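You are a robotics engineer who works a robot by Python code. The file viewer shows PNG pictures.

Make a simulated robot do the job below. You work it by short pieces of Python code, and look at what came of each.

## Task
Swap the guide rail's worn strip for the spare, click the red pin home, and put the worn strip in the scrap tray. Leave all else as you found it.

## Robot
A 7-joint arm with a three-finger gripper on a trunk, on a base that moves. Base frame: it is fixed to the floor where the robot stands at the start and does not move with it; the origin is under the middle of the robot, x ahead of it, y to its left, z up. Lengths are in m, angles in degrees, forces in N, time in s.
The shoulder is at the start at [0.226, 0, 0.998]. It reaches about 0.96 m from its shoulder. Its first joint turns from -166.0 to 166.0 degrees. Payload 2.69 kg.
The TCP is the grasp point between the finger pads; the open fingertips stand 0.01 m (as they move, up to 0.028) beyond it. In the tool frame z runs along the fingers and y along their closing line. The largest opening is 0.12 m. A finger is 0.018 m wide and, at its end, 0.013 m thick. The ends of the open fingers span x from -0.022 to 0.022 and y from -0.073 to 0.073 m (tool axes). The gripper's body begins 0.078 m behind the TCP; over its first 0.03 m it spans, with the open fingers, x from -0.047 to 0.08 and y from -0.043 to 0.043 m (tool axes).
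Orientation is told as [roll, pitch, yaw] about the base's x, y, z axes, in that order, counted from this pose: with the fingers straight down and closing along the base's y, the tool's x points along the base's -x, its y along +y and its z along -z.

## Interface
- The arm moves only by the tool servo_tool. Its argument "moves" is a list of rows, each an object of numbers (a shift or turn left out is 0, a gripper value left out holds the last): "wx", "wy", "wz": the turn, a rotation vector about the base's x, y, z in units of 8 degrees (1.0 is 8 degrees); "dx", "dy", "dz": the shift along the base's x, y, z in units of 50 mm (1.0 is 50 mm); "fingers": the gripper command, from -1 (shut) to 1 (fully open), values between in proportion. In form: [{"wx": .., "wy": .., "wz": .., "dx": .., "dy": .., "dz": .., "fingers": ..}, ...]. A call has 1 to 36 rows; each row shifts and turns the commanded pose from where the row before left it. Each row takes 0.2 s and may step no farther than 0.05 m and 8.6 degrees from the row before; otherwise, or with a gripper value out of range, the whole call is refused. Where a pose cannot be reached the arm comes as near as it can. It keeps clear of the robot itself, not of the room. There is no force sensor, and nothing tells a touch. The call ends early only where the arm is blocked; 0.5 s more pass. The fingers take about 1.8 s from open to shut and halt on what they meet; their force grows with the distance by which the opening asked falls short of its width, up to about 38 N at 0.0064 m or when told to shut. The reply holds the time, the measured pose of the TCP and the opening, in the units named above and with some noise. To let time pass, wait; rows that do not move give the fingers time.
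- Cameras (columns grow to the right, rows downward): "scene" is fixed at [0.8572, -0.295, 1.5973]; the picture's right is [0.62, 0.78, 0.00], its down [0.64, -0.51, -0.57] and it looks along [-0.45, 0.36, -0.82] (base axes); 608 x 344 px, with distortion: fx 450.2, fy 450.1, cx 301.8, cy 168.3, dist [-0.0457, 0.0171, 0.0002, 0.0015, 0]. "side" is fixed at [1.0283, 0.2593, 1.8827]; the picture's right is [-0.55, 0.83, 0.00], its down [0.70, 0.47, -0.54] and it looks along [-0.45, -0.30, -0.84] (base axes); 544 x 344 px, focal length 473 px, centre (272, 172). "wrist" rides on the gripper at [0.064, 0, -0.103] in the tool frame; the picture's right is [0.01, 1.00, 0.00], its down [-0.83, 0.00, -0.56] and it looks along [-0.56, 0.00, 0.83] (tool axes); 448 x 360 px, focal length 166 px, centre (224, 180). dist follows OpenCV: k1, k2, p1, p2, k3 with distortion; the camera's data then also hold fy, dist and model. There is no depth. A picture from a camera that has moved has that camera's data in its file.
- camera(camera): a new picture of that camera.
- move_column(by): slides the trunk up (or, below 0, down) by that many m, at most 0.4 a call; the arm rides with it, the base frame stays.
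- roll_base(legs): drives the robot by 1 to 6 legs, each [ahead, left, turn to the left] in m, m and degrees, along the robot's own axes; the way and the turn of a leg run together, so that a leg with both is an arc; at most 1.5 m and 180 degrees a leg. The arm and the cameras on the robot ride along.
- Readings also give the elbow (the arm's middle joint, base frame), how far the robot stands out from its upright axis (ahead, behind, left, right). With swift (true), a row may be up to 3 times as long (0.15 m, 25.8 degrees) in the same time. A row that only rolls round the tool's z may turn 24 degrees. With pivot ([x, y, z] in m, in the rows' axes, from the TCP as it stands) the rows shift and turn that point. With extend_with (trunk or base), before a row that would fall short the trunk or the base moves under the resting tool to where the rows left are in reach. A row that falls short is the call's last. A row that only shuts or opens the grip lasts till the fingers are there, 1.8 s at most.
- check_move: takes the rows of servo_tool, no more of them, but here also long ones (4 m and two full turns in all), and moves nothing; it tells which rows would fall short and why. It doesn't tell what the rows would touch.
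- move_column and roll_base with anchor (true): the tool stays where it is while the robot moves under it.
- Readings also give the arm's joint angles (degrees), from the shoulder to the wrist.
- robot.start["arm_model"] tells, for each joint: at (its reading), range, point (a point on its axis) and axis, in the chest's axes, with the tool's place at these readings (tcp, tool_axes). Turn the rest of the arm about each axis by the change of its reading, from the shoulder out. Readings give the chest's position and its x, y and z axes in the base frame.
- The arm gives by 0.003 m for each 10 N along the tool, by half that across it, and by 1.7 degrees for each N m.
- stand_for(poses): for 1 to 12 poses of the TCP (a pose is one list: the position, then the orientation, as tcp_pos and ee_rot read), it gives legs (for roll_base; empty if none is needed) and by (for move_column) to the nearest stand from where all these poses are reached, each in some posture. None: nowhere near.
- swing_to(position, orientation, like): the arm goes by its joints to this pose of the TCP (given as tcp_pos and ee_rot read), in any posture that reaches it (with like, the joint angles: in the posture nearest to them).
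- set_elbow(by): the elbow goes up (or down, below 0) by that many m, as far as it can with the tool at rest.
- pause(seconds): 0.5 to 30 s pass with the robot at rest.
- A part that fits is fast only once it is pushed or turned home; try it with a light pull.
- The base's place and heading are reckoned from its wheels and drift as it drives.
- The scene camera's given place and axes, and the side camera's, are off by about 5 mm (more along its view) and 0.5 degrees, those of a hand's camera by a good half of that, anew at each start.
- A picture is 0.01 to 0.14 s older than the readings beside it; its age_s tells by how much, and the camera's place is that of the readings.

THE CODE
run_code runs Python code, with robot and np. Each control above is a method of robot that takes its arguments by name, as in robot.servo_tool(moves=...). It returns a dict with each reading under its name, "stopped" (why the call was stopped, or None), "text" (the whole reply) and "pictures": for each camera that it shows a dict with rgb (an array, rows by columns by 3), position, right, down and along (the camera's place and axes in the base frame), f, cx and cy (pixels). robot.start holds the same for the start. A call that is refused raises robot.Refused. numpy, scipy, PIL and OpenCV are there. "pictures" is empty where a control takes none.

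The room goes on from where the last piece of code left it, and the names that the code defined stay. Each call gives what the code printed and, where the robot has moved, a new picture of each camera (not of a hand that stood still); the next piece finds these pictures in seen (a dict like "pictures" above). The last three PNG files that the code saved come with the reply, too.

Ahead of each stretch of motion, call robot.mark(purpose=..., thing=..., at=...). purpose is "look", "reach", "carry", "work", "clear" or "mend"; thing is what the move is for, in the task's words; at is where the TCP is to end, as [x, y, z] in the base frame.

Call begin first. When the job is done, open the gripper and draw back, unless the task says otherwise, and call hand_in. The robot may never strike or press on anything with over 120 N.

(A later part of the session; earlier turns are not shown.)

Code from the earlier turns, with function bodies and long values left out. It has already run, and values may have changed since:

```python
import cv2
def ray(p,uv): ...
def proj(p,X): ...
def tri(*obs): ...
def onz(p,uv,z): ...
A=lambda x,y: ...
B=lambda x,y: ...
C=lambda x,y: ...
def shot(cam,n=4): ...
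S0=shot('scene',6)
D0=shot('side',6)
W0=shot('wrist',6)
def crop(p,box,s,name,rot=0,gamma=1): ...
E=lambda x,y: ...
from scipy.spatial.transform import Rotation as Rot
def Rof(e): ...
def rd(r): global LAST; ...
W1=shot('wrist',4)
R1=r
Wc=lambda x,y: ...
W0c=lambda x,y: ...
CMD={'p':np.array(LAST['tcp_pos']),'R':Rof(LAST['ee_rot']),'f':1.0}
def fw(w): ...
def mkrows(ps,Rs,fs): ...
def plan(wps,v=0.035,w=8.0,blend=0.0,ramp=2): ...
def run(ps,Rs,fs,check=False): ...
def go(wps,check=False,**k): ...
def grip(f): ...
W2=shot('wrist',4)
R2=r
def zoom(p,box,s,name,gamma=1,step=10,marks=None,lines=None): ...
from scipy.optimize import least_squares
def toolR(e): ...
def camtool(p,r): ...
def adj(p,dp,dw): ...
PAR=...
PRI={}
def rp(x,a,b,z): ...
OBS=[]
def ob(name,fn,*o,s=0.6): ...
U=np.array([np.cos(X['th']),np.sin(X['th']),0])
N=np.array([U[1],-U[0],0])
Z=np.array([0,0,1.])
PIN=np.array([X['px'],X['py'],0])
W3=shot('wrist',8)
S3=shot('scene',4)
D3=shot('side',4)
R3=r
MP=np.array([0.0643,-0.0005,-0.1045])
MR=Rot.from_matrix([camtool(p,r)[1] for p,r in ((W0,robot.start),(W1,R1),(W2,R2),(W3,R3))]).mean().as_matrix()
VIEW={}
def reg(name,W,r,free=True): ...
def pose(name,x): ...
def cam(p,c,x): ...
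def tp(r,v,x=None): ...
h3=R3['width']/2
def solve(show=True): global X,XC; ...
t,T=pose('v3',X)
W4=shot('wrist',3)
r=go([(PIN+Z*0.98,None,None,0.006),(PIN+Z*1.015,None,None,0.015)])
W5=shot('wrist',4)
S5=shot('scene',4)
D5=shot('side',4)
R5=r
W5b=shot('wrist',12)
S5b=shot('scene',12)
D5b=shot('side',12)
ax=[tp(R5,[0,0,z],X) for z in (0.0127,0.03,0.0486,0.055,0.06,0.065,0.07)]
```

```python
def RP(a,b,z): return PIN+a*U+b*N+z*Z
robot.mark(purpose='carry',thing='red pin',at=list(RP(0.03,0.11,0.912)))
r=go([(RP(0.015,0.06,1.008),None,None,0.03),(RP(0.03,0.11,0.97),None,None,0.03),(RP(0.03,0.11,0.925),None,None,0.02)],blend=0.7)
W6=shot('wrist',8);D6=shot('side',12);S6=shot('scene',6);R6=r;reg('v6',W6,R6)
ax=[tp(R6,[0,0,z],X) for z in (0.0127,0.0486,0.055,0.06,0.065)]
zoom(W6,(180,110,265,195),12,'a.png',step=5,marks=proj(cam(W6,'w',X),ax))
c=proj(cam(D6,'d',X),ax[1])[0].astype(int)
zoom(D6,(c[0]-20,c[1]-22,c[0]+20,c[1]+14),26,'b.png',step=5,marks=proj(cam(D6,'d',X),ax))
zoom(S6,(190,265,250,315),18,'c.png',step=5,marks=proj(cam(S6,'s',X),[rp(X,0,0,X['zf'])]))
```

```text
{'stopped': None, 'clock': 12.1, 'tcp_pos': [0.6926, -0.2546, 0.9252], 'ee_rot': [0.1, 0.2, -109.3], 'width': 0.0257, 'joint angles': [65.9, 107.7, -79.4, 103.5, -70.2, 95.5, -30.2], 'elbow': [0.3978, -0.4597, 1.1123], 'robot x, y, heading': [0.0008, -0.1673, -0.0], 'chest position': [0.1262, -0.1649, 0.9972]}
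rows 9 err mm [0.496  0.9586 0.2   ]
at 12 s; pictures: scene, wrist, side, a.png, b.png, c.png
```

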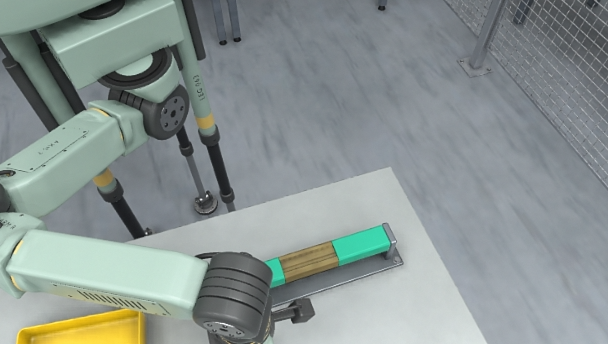

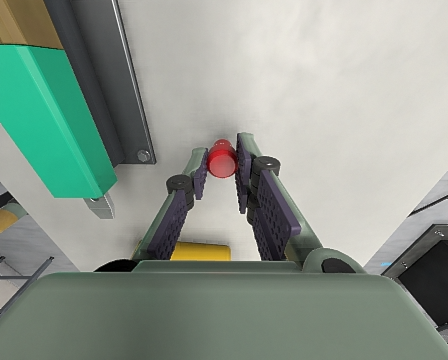

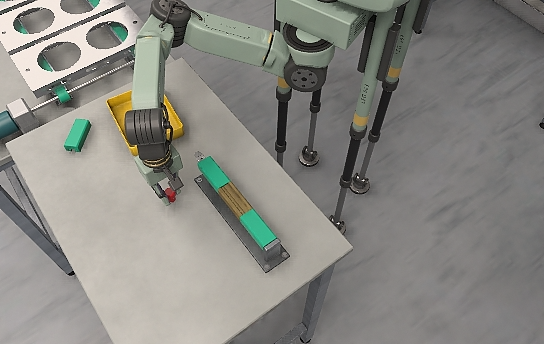

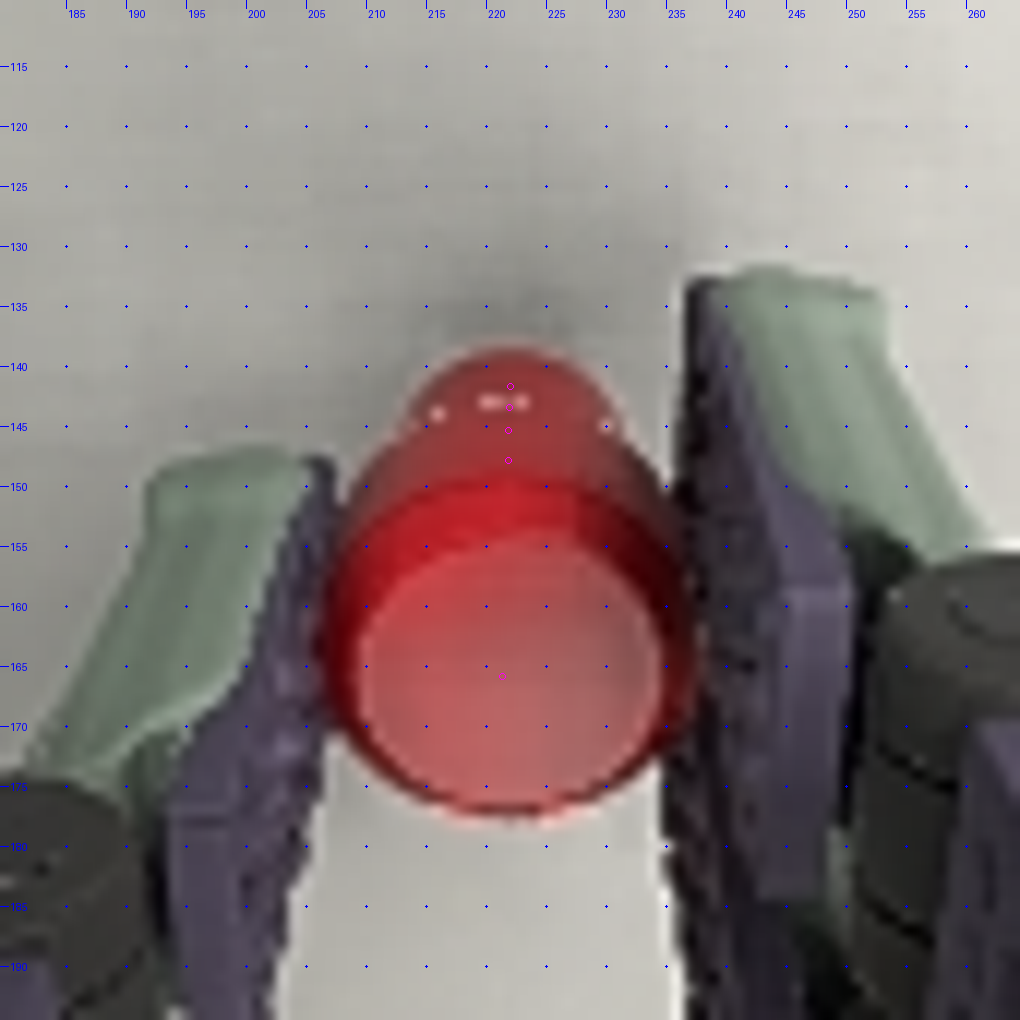

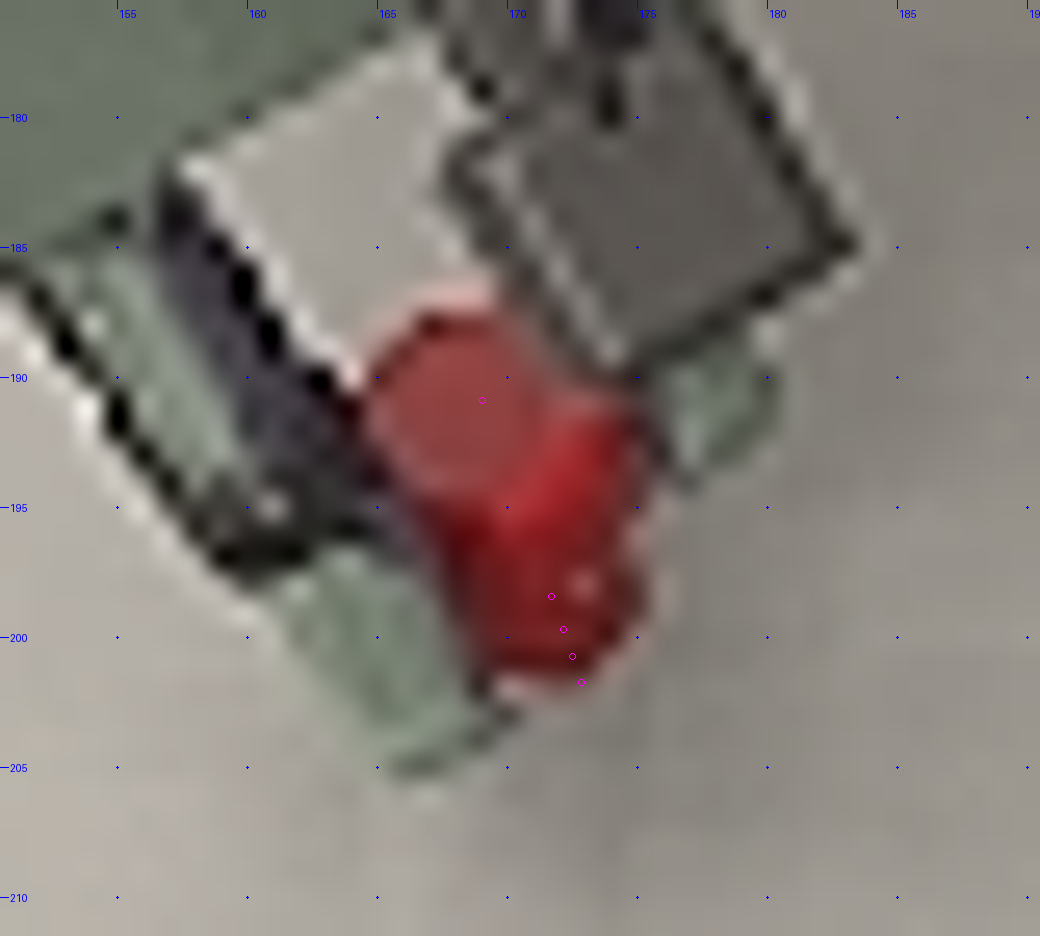

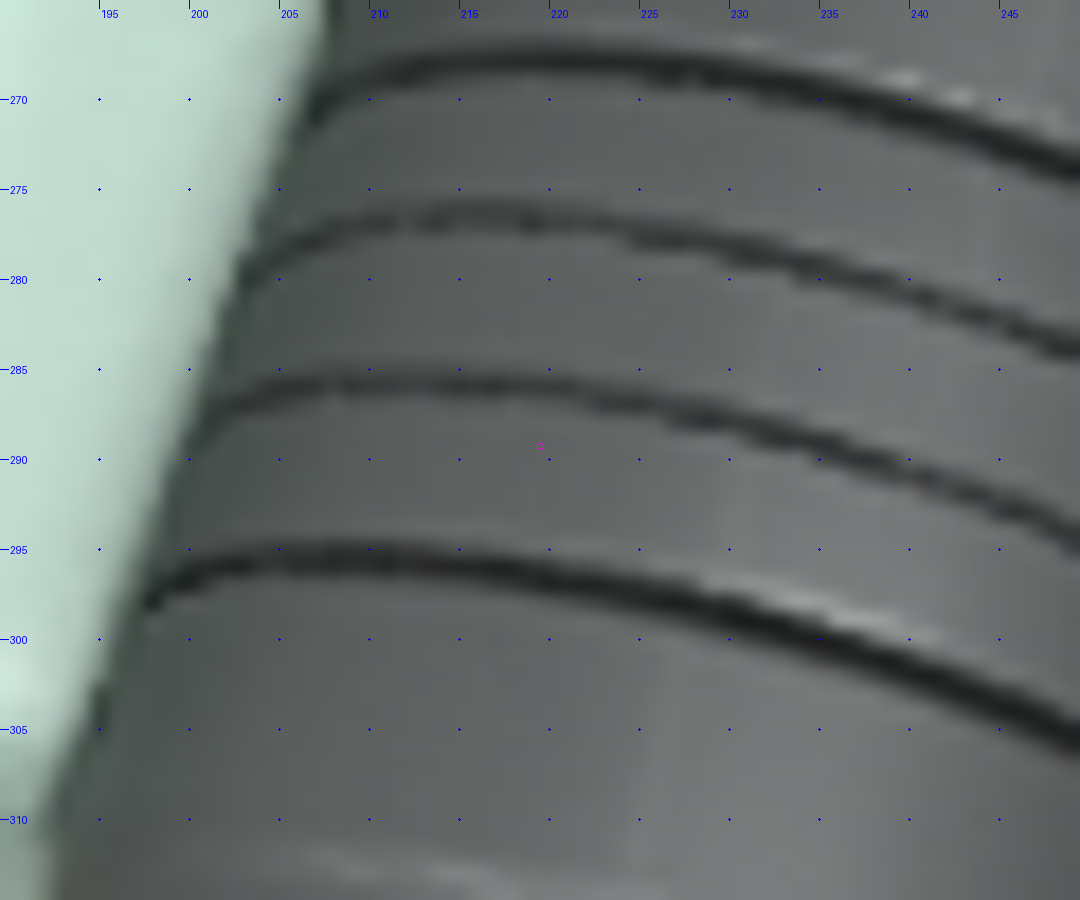

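```python
mk=[rp(X,X['a0'],X['wp'],X['zt']+0.002),rp(X,X['ab0'],X['wb'],X['zt']+0.007),rp(X,X['s0'],X['ws'],X['zb']),rp(X,X['s0'],X['ws'],X['zs']-X['ch']),rp(X,X['s0'],-X['ws']+X['wc'],X['zs']),rp(X,X['an'],0,X['zf']),rp(X,X['s0']+X['L'],X['ws'],X['zb']),rp(X,X['s0']+X['L'],X['ws'],X['zs']-X['ch'])]
m=proj(cam(W6,'w',X),mk);print(m)
zoom(W6,(40,135,170,230),9,'a.png',marks=m,gamma=0.8)
zoom(W6,(0,0,140,90),8,'b.png',marks=m,gamma=0.8)
```

```text
[[156.1737 163.5488]
 [143.8281 155.8822]
 [118.4356 180.0102]
 [103.5868 195.5522]
 [ 53.7846 197.8248]
 [107.8597 217.9647]
 [ 64.2987  49.1825]
 [ 27.2291  44.4097]]
at 12 s; pictures: a.png, b.png
```

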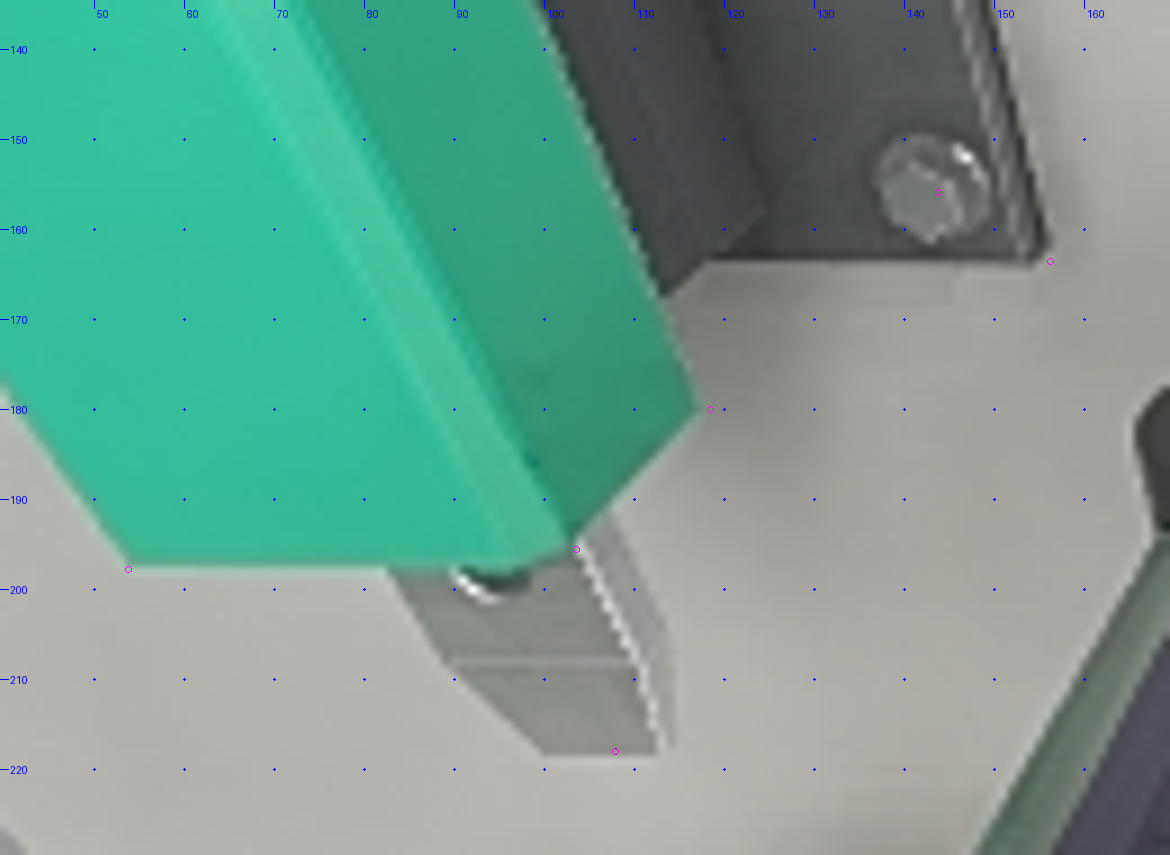

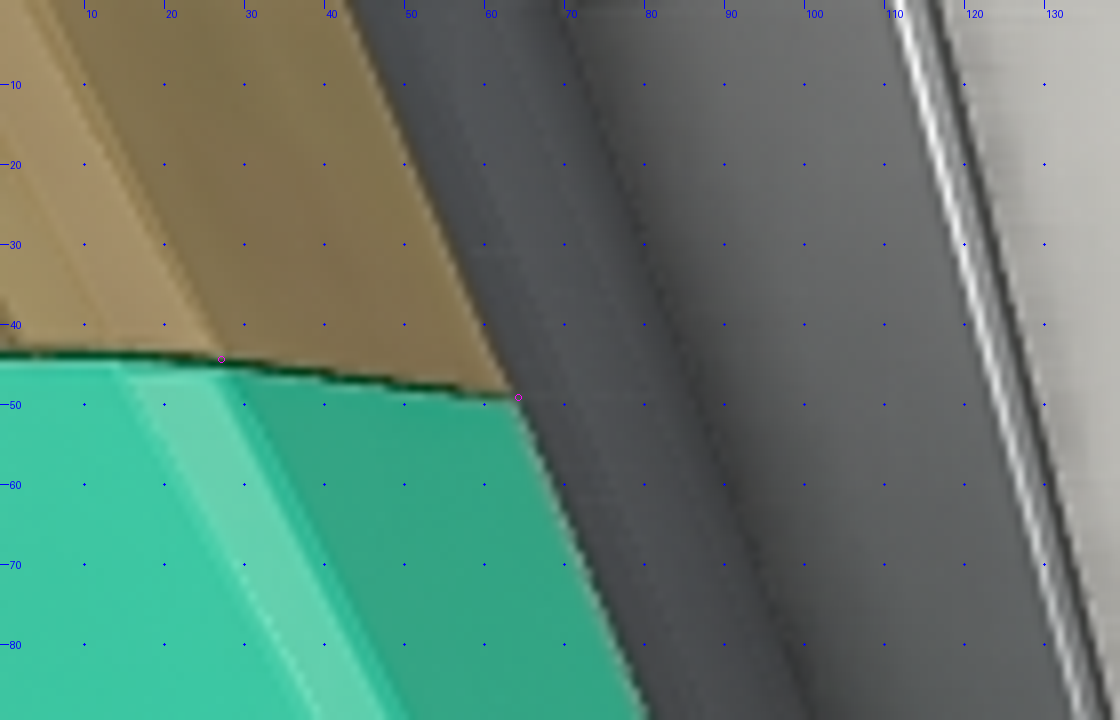

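```python
ob('pl0+',lambda x:rp(x,x['a0'],x['wp'],x['zt']+0.002),(W6,'w',(155.6,163.5)))
ob('g1rb+',lambda x:rp(x,x['s0'],x['ws'],x['zb']),(W6,'w',(117.2,180.0)),s=0.4)
ob('g1r+',lambda x:rp(x,x['s0'],x['ws'],x['zs']-x['ch']),(W6,'w',(103.0,195.0)),s=0.4)
ob('g1rt-',lambda x:rp(x,x['s0'],-x['ws']+x['wc'],x['zs']),(W6,'w',(53.8,197.5)),s=0.4)
ob('g1rt+',lambda x:rp(x,x['s0'],x['ws']-x['wc'],x['zs']),(W6,'w',(97,197.6)),s=0.6)
ob('g1fb+',lambda x:rp(x,x['s0']+x['L'],x['ws'],x['zb']),(W6,'w',(63.8,49.5)),s=0.5)
ob('g1f+',lambda x:rp(x,x['s0']+x['L'],x['ws'],x['zs']-x['ch']),(W6,'w',(27.5,45.0)),s=0.6)
PAR.update(wf=0.01,at=-0.011,wn=0.006,zn=0.914,tf=0.006,tn=0.002,ah=0.0)
ob('fl-',lambda x:rp(x,x['at'],-x['wf'],x['zf']),(W6,'w',(89,208.2)),s=0.5)
ob('fl+',lambda x:rp(x,x['at'],x['wf'],x['zf']),(W6,'w',(109.8,208.2)),s=0.5)
ob('flb+',lambda x:rp(x,x['at'],x['wf'],x['zf']-x['tf']),(W6,'w',(114,204)),s=0.8)
ob('n-',lambda x:rp(x,x['an'],-x['wn'],x['zn']),(W6,'w',(100,218.4)),(S5b,'s',(202.6,291.7)),s=0.5)
ob('n+',lambda x:rp(x,x['an'],x['wn'],x['zn']),(W6,'w',(112.5,218.4)),(S5b,'s',(204,298)),s=0.5)
ob('nb+',lambda x:rp(x,x['an'],x['wn'],x['zn']-x['tn']),(W6,'w',(114.6,217)),s=0.8)
OBS[:]=[o for o in OBS if o[0]!='nose']
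ob('hole',lambda x:rp(x,x['ah'],0,x['zf']),(W5b,'w',(221.7,131.0)),(S5b,'s',(219.3,289.0)),(D5b,'d',(201.5,157.8)),s=0.5)
ob('g1r-',lambda x:rp(x,x['s0'],-x['ws'],x['zs']-x['ch']),(W5b,'w',(204.8,123.2)))
ob('g1r+',lambda x:rp(x,x['s0'],x['ws'],x['zs']-x['ch']),(W5b,'w',(238.3,123.4)))
ob('pl0+',lambda x:rp(x,x['a0'],x['wp'],x['zt']+0.002),(W5b,'w',(245.2,117.3)))
ob('pl0-',lambda x:rp(x,x['a0'],-x['wp'],x['zt']+0.002),(W5b,'w',(198.7,117.3)))
solve()
robot.mark(purpose='carry',thing='red pin',at=list(RP(0.03,0.11,0.910)))
r=go([(RP(0.03,0.11,0.912),None,None,0.005)],ramp=1)
```

```text
px 0.5782(0.3), py -0.2470(0.5), th 1.2315(2.7), zt 0.8591(1.1), zpin 0.9520(1.1), zs 0.9316(0.8), zb 0.9074(0.8), ws 0.0188(0.2), wp 0.0344(0.3), a0 0.0041(0.6), a1 0.3117(1.1), s0 0.0123(0.5), L 0.0902(0.3), zst 0.9311(1.3), ast 0.2895(1.1), wst 0.0183(0.7), an -0.0258(0.7), zf 0.9180(0.9), tip64 0.0257(0.8), tcx 0.5477(1.5), tcy 0.1672(1.5), ch 0.0032(0.4), wc 0.0025(0.3), ab0 0.0159(0.7), ab1 0.3028(1.1), wb 0.0254(0.4), wc0 0.0020(0.4), wc1 -0.0006(0.5), wc2 0.0024(0.5), wc3 -0.0007(2.5), wc4 0.0022(2.2), wc5 -0.0030(2.0), sc0 -0.0013(3.5), sc1 0.0017(3.4), sc2 -0.0038(2.4), sc3 0.0064(4.6), sc4 -0.0080(4.4), sc5 -0.0023(3.4), dc0 -0.0004(4.1), dc1 -0.0004(4.2), dc2 0.0078(4.2), dc3 -0.0003(3.8), dc4 0.0017(3.7), dc5 -0.0069(3.7), w0x -0.0003(0.9), w0y -0.0021(2.0), w0t -0.0045(2.9), tip46 0.0277(0.7), wf 0.0094(0.3), at -0.0114(0.7), wn 0.0059(0.3), zn 0.9167(0.9), tf 0.0061(1.0), tn 0.0024(1.0), ah 0.0004(0.7)
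yaw 70.55964141265076
g1r+ w [106.5 170.5] [0.9 1.3]
g1rt- s [223.9 273.3] [-0.5  0.9]
tc s [390.  166.5] [-0.4 -0.9]
tc d [352.5 248.5] [ 0.1 -2.1]
tc w [369.5 123. ] [0.1 2. ]
f120 w [139.5 156.9] [ 1.2 -0.6]
f120 w [146.9 175.5] [-0.2  1.2]
f46 s [207.  310.7] [0.9 0.4]
{'stopped': None, 'clock': 13.1, 'tcp_pos': [0.6913, -0.255, 0.9209], 'ee_rot': [0.3, 0.3, -109.4], 'width': 0.0257, 'joint angles': [65.9, 107.2, -79.9, 104.0, -70.9, 94.9, -29.9], 'elbow': [0.398, -0.4608, 1.1072], 'robot x, y, heading': [0.0008, -0.1674, -0.0], 'chest position': [0.1253, -0.1662, 0.9978]}
rows 4 err mm [-0.804   0.5586  8.9   ]
at 13 s; pictures: scene, wrist, side
```

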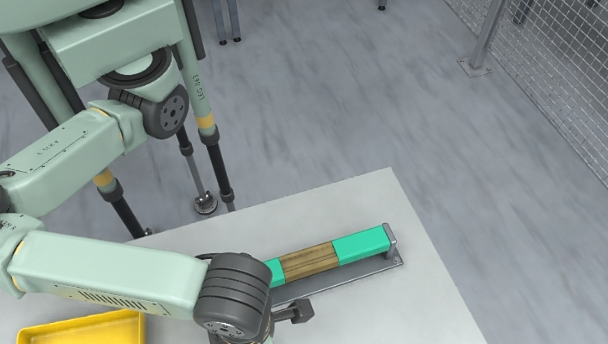

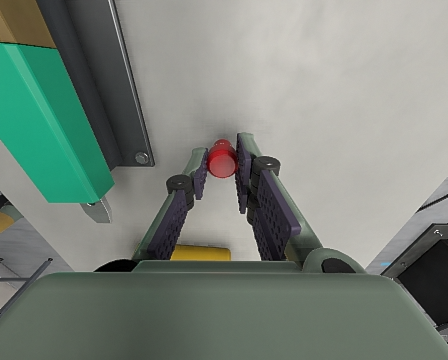

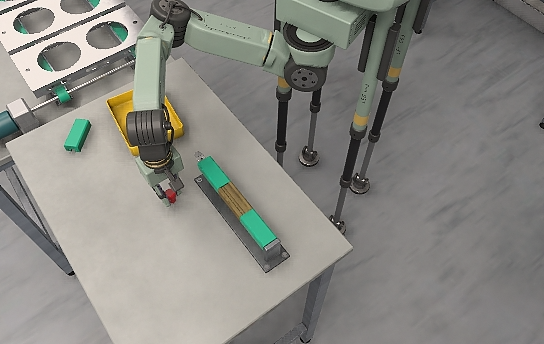

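```python
W7=shot('wrist',6);R7=LAST
robot.mark(purpose='carry',thing='red pin',at=list(RP(0.03,0.11,0.9203)))
r=go([(RP(0.03,0.11,0.9203),None,None,0.005)],ramp=1)
W8=shot('wrist',6);R8=r
def shift(Wa,Wb,box):
    a=Wa['rgb'][box[1]:box[3],box[0]:box[2]].astype(np.float32);b=Wb['rgb'][box[1]:box[3],box[0]:box[2]].astype(np.float32)
    a=a[...,0]-a[...,1];b=b[...,0]-b[...,1]
    M=np.eye(2,3,dtype=np.float32)
    cc,M=cv2.findTransformECC(a,b,M,cv2.MOTION_TRANSLATION,(3,100,1e-6),None,3)
    return round(cc,3),M[:,2]
for W in (W4,W5b,W7,W8): print(shift(W6,W,(200,132,243,183)),shift(W6,W,(211,134,233,147)))
for W in (W7,W8): print('strip',shift(W6,W,(35,170,130,215)),W['position'])
print(W6['position'])
zoom(W8,(180,110,265,195),12,'a.png',step=5)
```

```text
{'stopped': None, 'clock': 14.0, 'tcp_pos': [0.6917, -0.2551, 0.9211], 'ee_rot': [0.1, 0.2, -109.3], 'width': 0.0257, 'joint angles': [65.9, 107.3, -79.8, 103.8, -70.6, 95.1, -30.1], 'elbow': [0.396, -0.4613, 1.1135], 'robot x, y, heading': [0.0008, -0.1673, -0.0], 'chest position': [0.1258, -0.1663, 0.997]}
rows 3 err mm [-0.404   0.4586  0.8   ]
Traceback (most recent call last):
  File "code18", line 12, in <module>
    for W in (W4,W5b,W7,W8): print(shift(W6,W,(200,132,243,183)),shift(W6,W,(211,134,233,147)))
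                                                                 ~~~~~^^^^^^^^^^^^^^^^^^^^^^^^
  File "code18", line 10, in shift
    cc,M=cv2.findTransformECC(a,b,M,cv2.MOTION_TRANSLATION,(3,100,1e-6),None,3)
         ~~~~~~~~~~~~~~~~~~~~^^^^^^^^^^^^^^^^^^^^^^^^^^^^^^^^^^^^^^^^^^^^^^^^^^
cv2.error: OpenCV(4.12.0) /io/opencv/modules/video/src/ecc.cpp:574: error: (-7:Iterations do not converge) NaN encountered. in function 'findTransformECC'
at 14 s; pictures: scene, wrist, side
```

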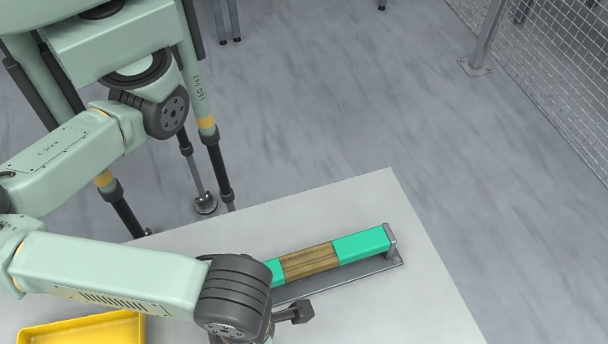

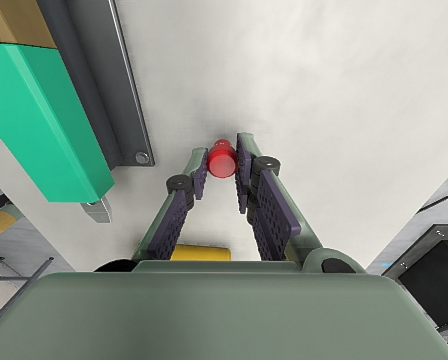

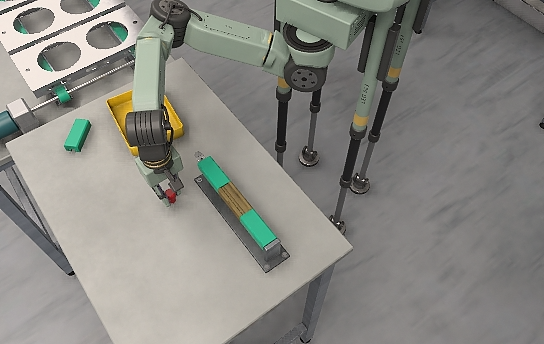

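```python
def redstats(W,box=(195,125,250,195)):
    a=W['rgb'][box[1]:box[3],box[0]:box[2]];m=np.clip(((a[...,0]-a[...,1])/(a[...,0]+a[...,1]+1)-0.05)/0.15,0,1)
    col=m[:,221-box[0]:224-box[0]].mean(1);mid=160-box[1]
    top=160-col[:mid].sum()-0.5;bot=160+col[mid:].sum()-0.5
    row=m[140-box[1]:145-box[1]];cx=(row.sum(0)*np.arange(box[0],box[2])).sum()/row.sum()
    row=m[171-box[1]:176-box[1]];cx2=(row.sum(0)*np.arange(box[0],box[2])).sum()/row.sum()
    return np.round([top,bot,cx,cx2],2)
for W in (W4,W5b,W6,W7,W8): print(redstats(W),W['position'])
zoom(W8,(180,110,265,195),12,'a.png',step=5)
D8=shot('side',10)
ax=[tp(R6,[0,0,z+0.004],X) for z in (0.0127,0.0466,0.062)]
zoom(D8,(152,178,192,214),26,'b.png',step=5,marks=proj(cam(D8,'d',X),ax))
```

```text
[142.62 177.74 222.89 224.39] [ 0.5991 -0.1879  1.0695]
[138.53 179.47 222.68 223.29] [ 0.599  -0.1869  1.1219]
[138.35 177.77 222.99 223.03] [ 0.7106 -0.1945  1.0317]
[138.27 177.82 223.22 223.02] [ 0.7117 -0.1944  1.0255]
[138.29 177.83 223.18 222.91] [ 0.712  -0.194   1.0258]
at 14 s; pictures: a.png, b.png
```

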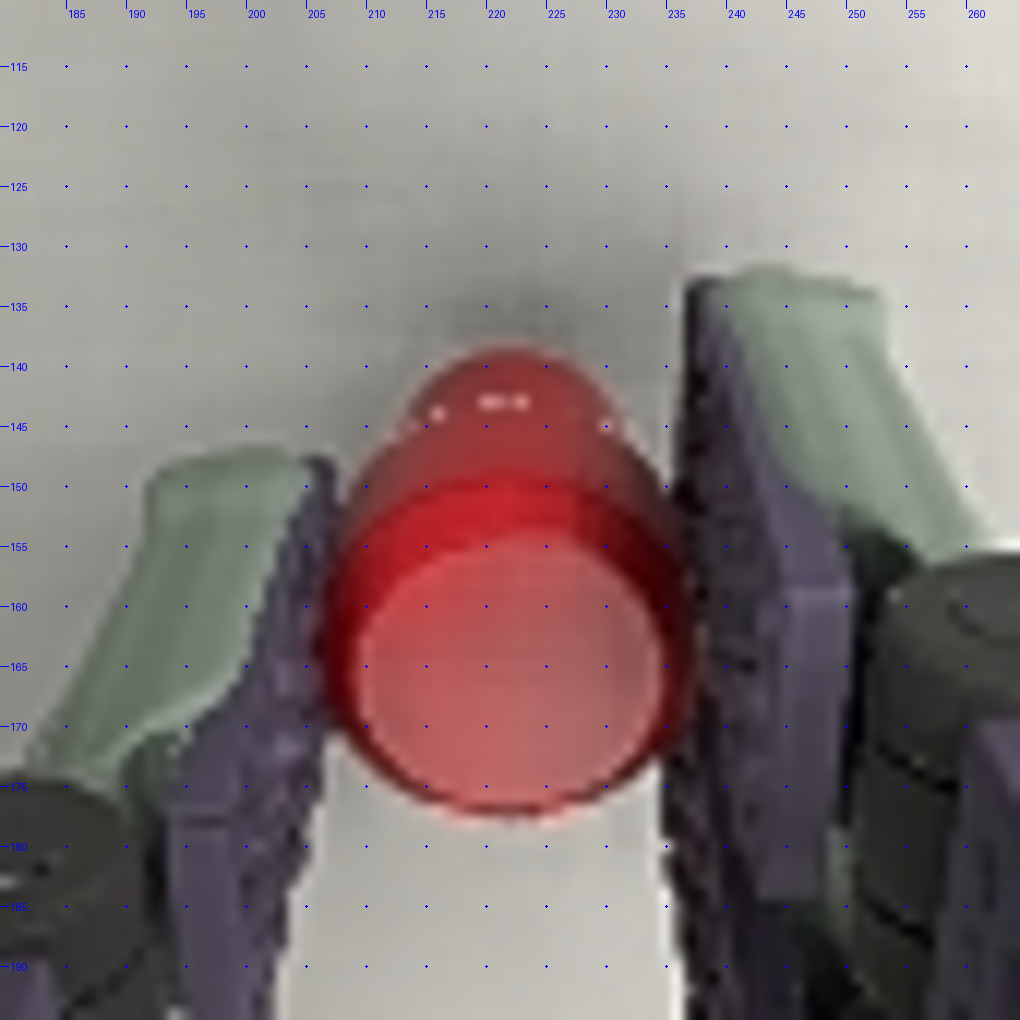

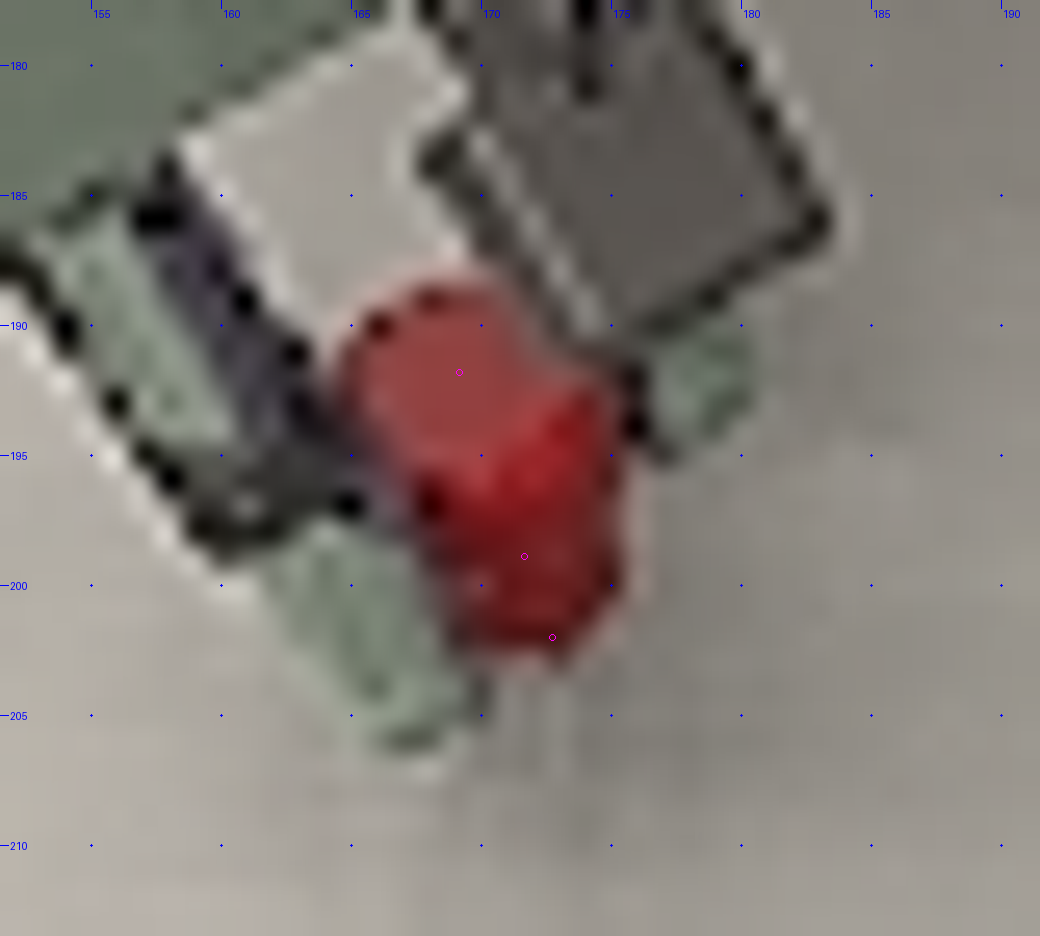

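```python
robot.mark(purpose='clear',thing='red pin',at=list(CMD['p']))
PARK=CMD['p'].copy()
r=grip(fw(0.032))
W9=shot('wrist',6);R9=r
print(redstats(W9))
zoom(W9,(180,110,265,195),12,'a.png',step=5)
```

```text
{'stopped': None, 'clock': 14.6, 'tcp_pos': [0.6916, -0.255, 0.9211], 'ee_rot': [0.0, 0.2, -109.3], 'width': 0.0316, 'joint angles': [65.9, 107.3, -79.8, 103.8, -70.6, 95.2, -30.1], 'elbow': [0.396, -0.4613, 1.1135], 'robot x, y, heading': [0.0008, -0.1673, -0.0], 'chest position': [0.1259, -0.1663, 0.9972]}
code19:6: RuntimeWarning: invalid value encountered in scalar divide
  row=m[140-box[1]:145-box[1]];cx=(row.sum(0)*np.arange(box[0],box[2])).sum()/row.sum()
[159.5  190.86    nan 218.51]
at 15 s; pictures: scene, wrist, side, a.png
```

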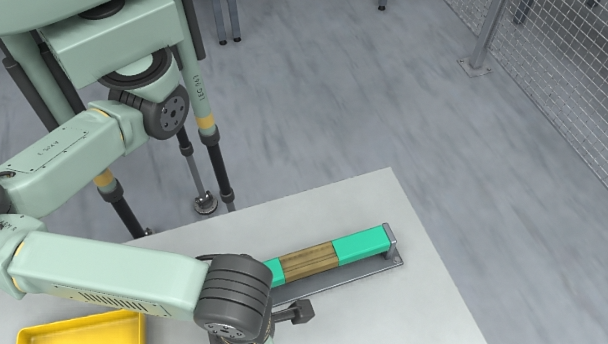

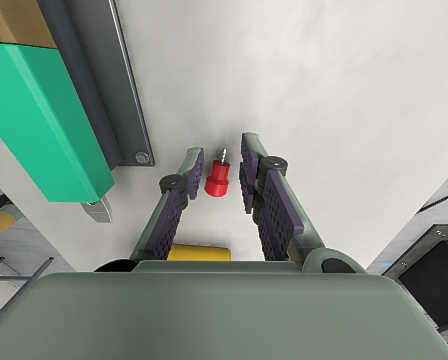

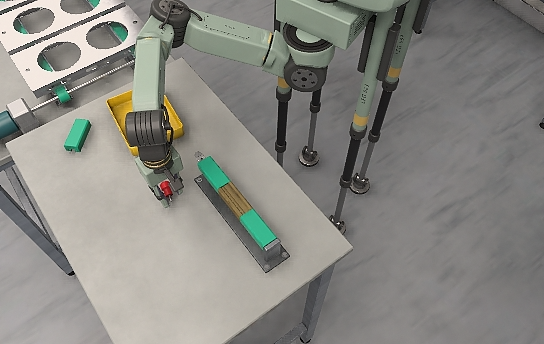

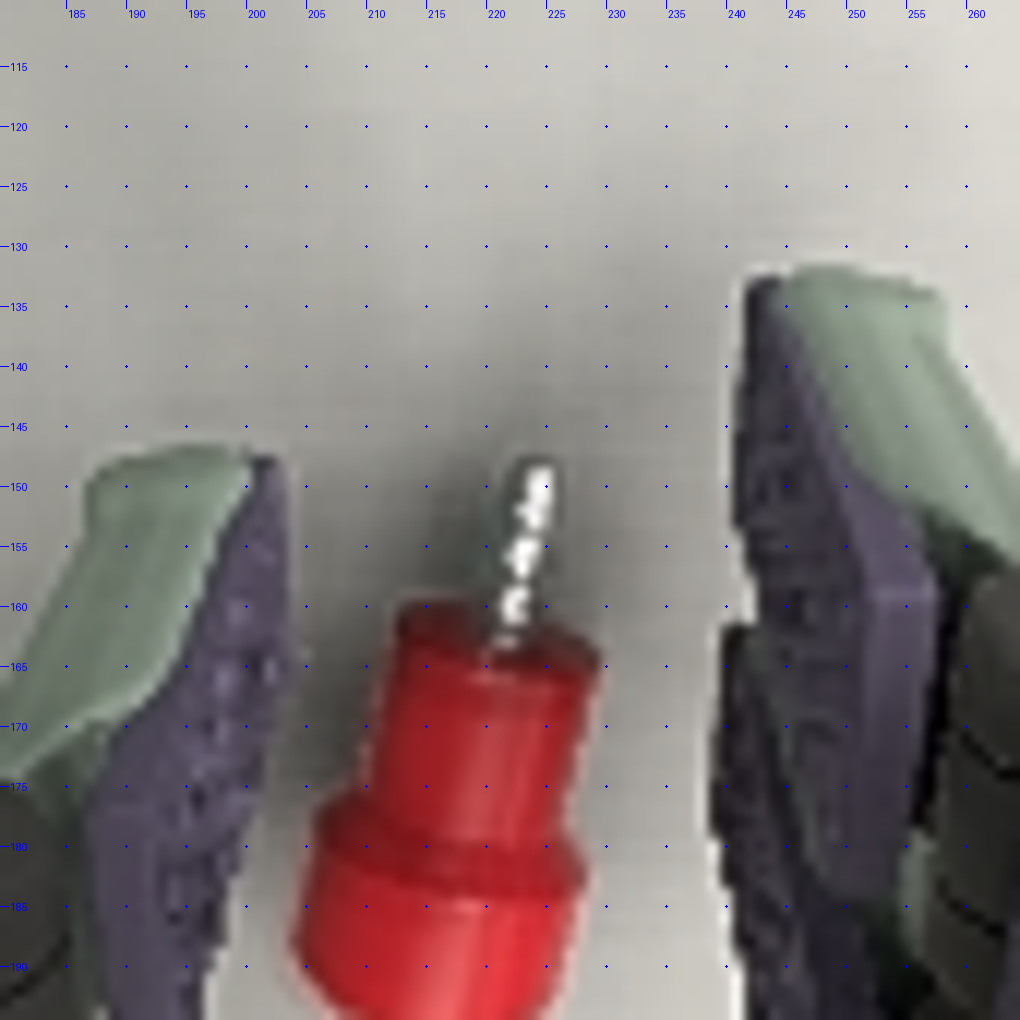

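```python
W9b=shot('wrist',10);D9=shot('side',10)
print(np.abs(W9b['rgb']-W9['rgb'])[140:205,195:240].mean())
reg('v9',W9b,R9,free=False)
zoom(W9b,(192,140,246,204),17,'a.png',step=5,gamma=0.8)
zoom(D9,(150,170,192,214),24,'b.png',step=5)
```

```text
2.5150769230769234
at 15 s; pictures: a.png, b.png
```

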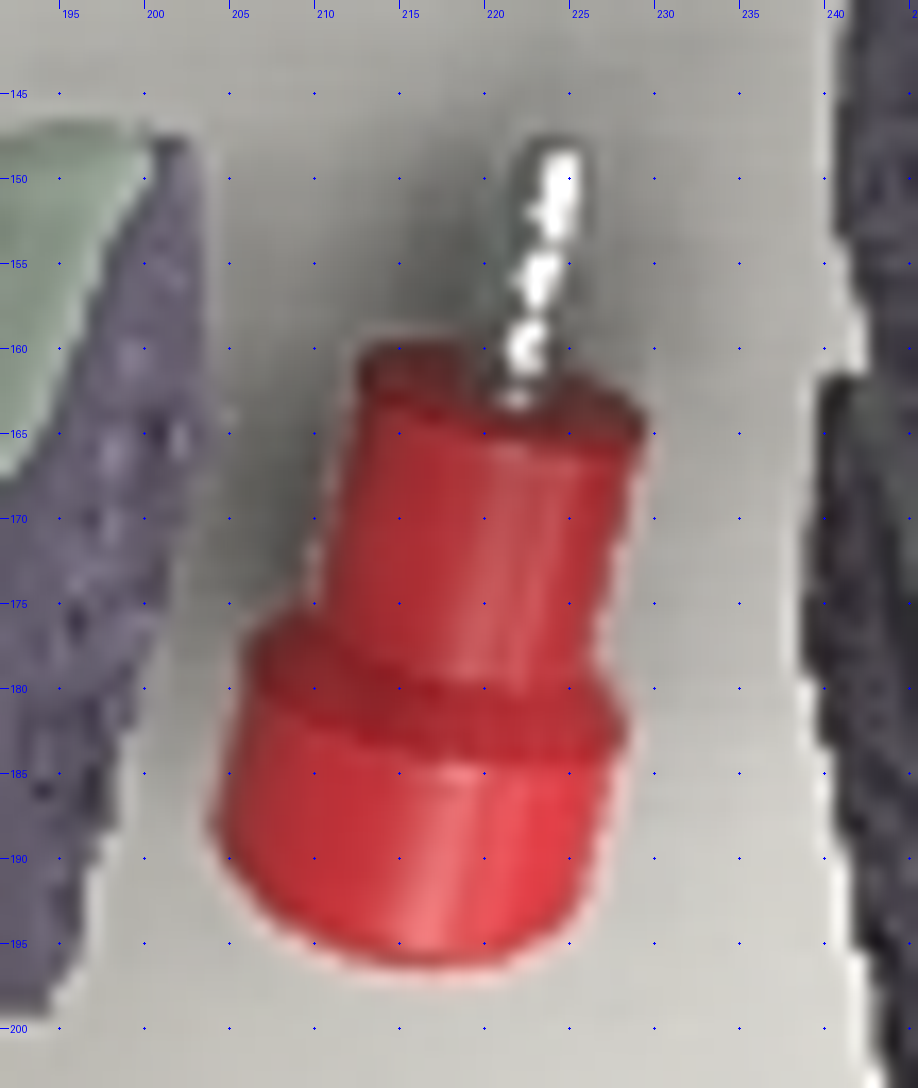

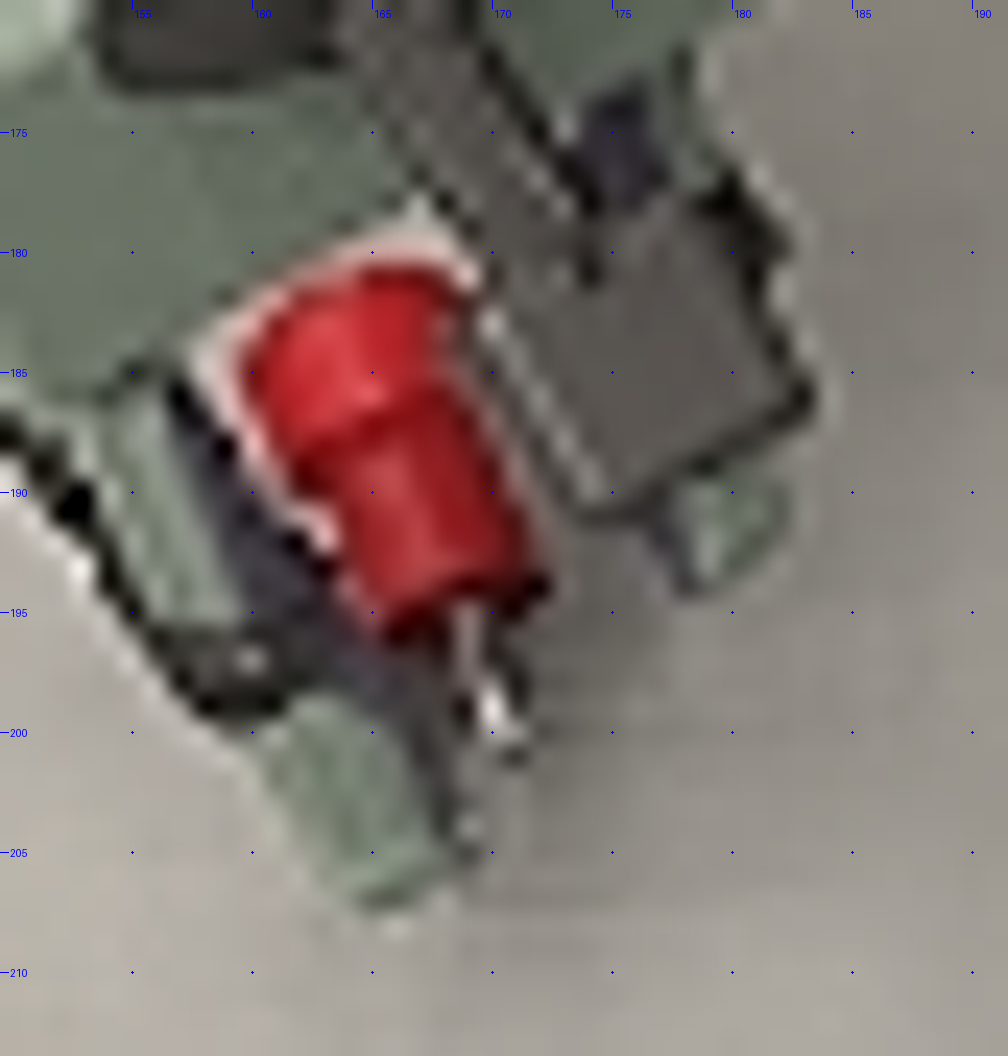

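```python
U=np.array([np.cos(X['th']),np.sin(X['th']),0]);N=np.array([U[1],-U[0],0]);PIN=np.array([X['px'],X['py'],0]);YAW=np.degrees(X['th'])-180
def ab(P): P=np.array(P);return np.array([(P-PIN)@U,(P-PIN)@N,P[2]])
cw=lambda W:cam(W,'w',X);cs=lambda S:cam(S,'s',X);cd=lambda D:cam(D,'d',X)
T9=lambda x,y:(95+x/9-0.5,70+y/9-0.5)
P_,e=tri((cs(S0),(138,307.5)),(cd(D0),T9(787,500)),(cw(W2),(209.5,204.3)),(cw(W5b),(209.3,202.7)));print(P_,ab(P_),e)
zr=P_[2]
for q in [T9(105,280),T9(545,100),T9(787,500),T9(322,697)]: print(ab(onz(cd(D0),q,zr)))
print('rim W2',ab(onz(cw(W2),(235,206.3),zr)),ab(onz(cw(W2),(264,208.7),zr)),'foot',ab(onz(cw(W2),(213,191.5),X['zt'])),ab(onz(cw(W2),(260,195.5),X['zt'])))
for q in [E(330,138),E(540,160),E(370,590),E(140,575)]:
    p=onz(cd(D0),q,X['zt']+0.023);print(p,ab(p))
```

```text
[ 0.5146 -0.3646  0.8979] [-0.1321 -0.0209  0.8979] [0.0018, 0.0009, 0.0009, 0.0011]
[-0.3272  0.1018  0.8979]
[-0.3136 -0.0408  0.8979]
[-0.1329 -0.0204  0.8979]
[-0.1497  0.1213  0.8979]
rim W2 [-0.1367  0.0246  0.8979] [-0.1422  0.0784  0.8979] foot [-0.133  -0.0176  0.8591] [-0.1424  0.0781  0.8591]
[ 0.6494 -0.6277  0.8821] [-0.3354  0.1938  0.8821]
[ 0.633  -0.5952  0.8821] [-0.3102  0.1675  0.8821]
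[ 0.7114 -0.553   0.8821] [-0.2443  0.2274  0.8821]
[ 0.7301 -0.5859  0.8821] [-0.269   0.256   0.8821]
at 15 s; pictures: none, as the robot has not moved
```

```python
AG=X['s0']+X['L']-0.035;ZG=0.938
robot.mark(purpose='reach',thing='outer good strip',at=list(RP(AG,0,ZG)))
r=go([(RP(0.04,0.095,0.982),[0,0,YAW],fw(0.045)),(RP(AG,0.0,0.988),None,fw(0.06)),(RP(AG,0,ZG),None,None,0.018)],v=0.03,blend=0.6)
W10=shot('wrist',6);R10=r;reg('v10',W10,R10)
mk=[rp(X,a,b,X['zs']-X['ch']) for a in (X['s0'],X['s0']+X['L']) for b in (-X['ws'],X['ws'])]
m=proj(cw(W10),mk);print(m)
zoom(W10,(140,0,305,250),4.4,'a.png',marks=m)
```

```text
{'stopped': None, 'clock': 17.8, 'tcp_pos': [0.6009, -0.1816, 0.939], 'ee_rot': [-0.1, 0.1, -109.5], 'width': 0.0602, 'joint angles': [69.2, 111.2, -72.2, 121.1, -62.7, 93.3, -14.4], 'elbow': [0.3749, -0.4656, 1.1385], 'robot x, y, heading': [0.0008, -0.1673, -0.0], 'chest position': [0.1259, -0.1663, 0.9972]}
rows 11 err mm [0.1902 1.7368 1.    ]
[[202.0697 217.7704]
 [240.7997 218.0616]
 [193.3838 122.5375]
 [249.6438 123.0897]]
at 18 s; pictures: scene, wrist, side, a.png
```

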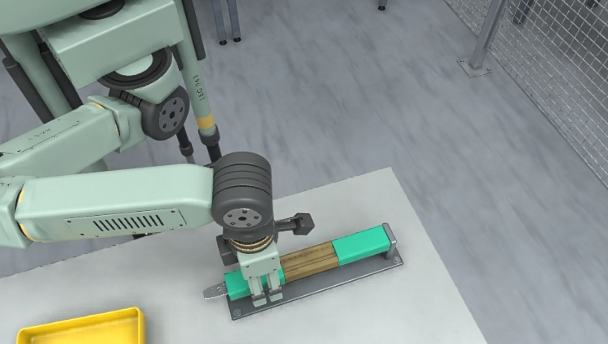

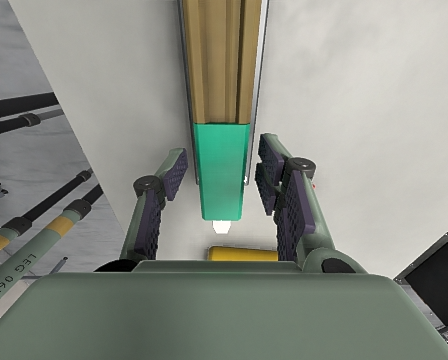

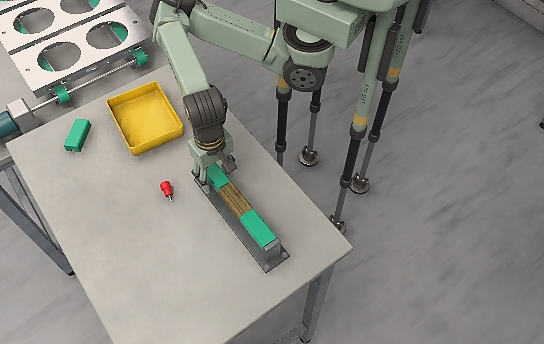

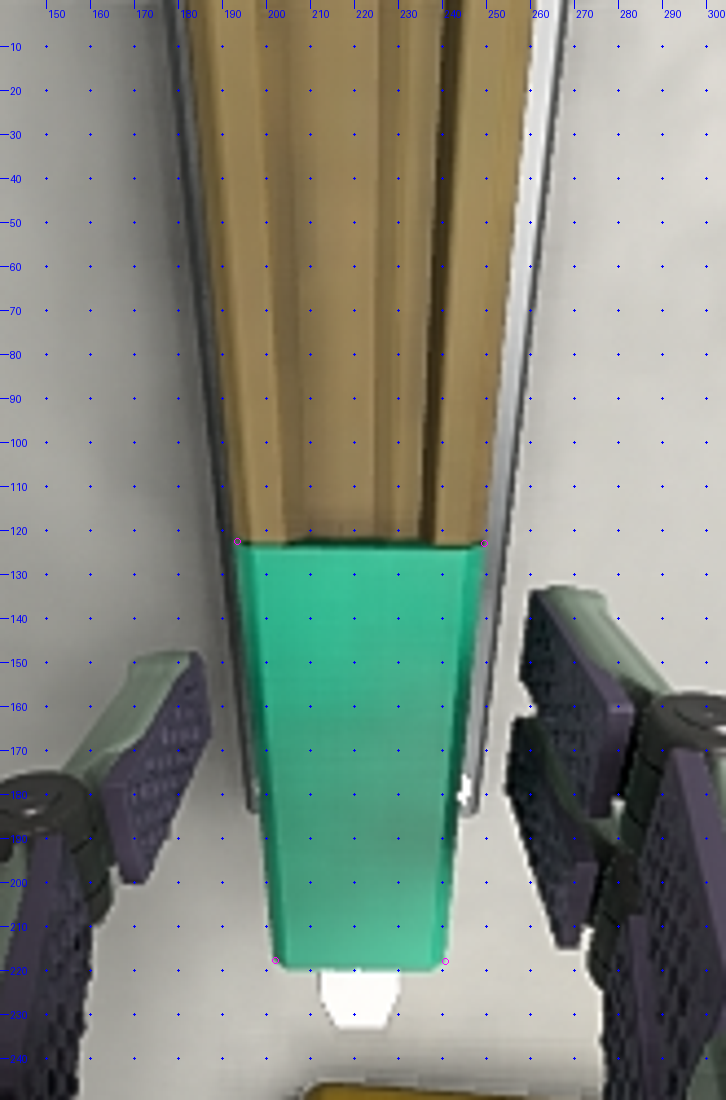

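```python
robot.mark(purpose='work',thing='outer good strip',at=list(RP(-0.068,0,ZG)))
r=grip(-1);print(ab(r['tcp_pos']))
W11=shot('wrist',4);R11=r;reg('v11',W11,R11)
r=go([(RP(-0.068,0,ZG),None,None,0.018)],ramp=2);print(ab(r['tcp_pos']))
W12=shot('wrist',8);R12=r;reg('v12',W12,R12);S12=shot('scene',6);D12=shot('side',6)
zoom(W12,(170,20,275,160),8,'a.png')
zoom(S12,(130,240,300,344),7,'b.png')
```

```text
{'stopped': None, 'clock': 19.0, 'tcp_pos': [0.601, -0.1816, 0.939], 'ee_rot': [-0.1, 0.1, -109.5], 'width': 0.0379, 'joint angles': [69.2, 111.2, -72.2, 121.1, -62.7, 93.2, -14.4], 'elbow': [0.3749, -0.4656, 1.1385], 'robot x, y, heading': [0.0008, -0.1673, -0.0], 'chest position': [0.1259, -0.1663, 0.9972]}
[ 0.0692 -0.0003  0.939 ]
{'stopped': None, 'clock': 21.4, 'tcp_pos': [0.5564, -0.3112, 0.9371], 'ee_rot': [-0.1, 0.2, -109.5], 'width': 0.0379, 'joint angles': [89.9, 104.9, -68.2, 123.9, -65.2, 98.8, -31.6], 'elbow': [0.2616, -0.51, 1.1043], 'robot x, y, heading': [0.0008, -0.1673, -0.0], 'chest position': [0.1258, -0.1664, 0.9972]}
rows 10 err mm [ 0.7876 -0.0896 -0.9   ]
[-0.0678  0.0008  0.9371]
at 21 s; pictures: scene, wrist, side, a.png, b.png
```

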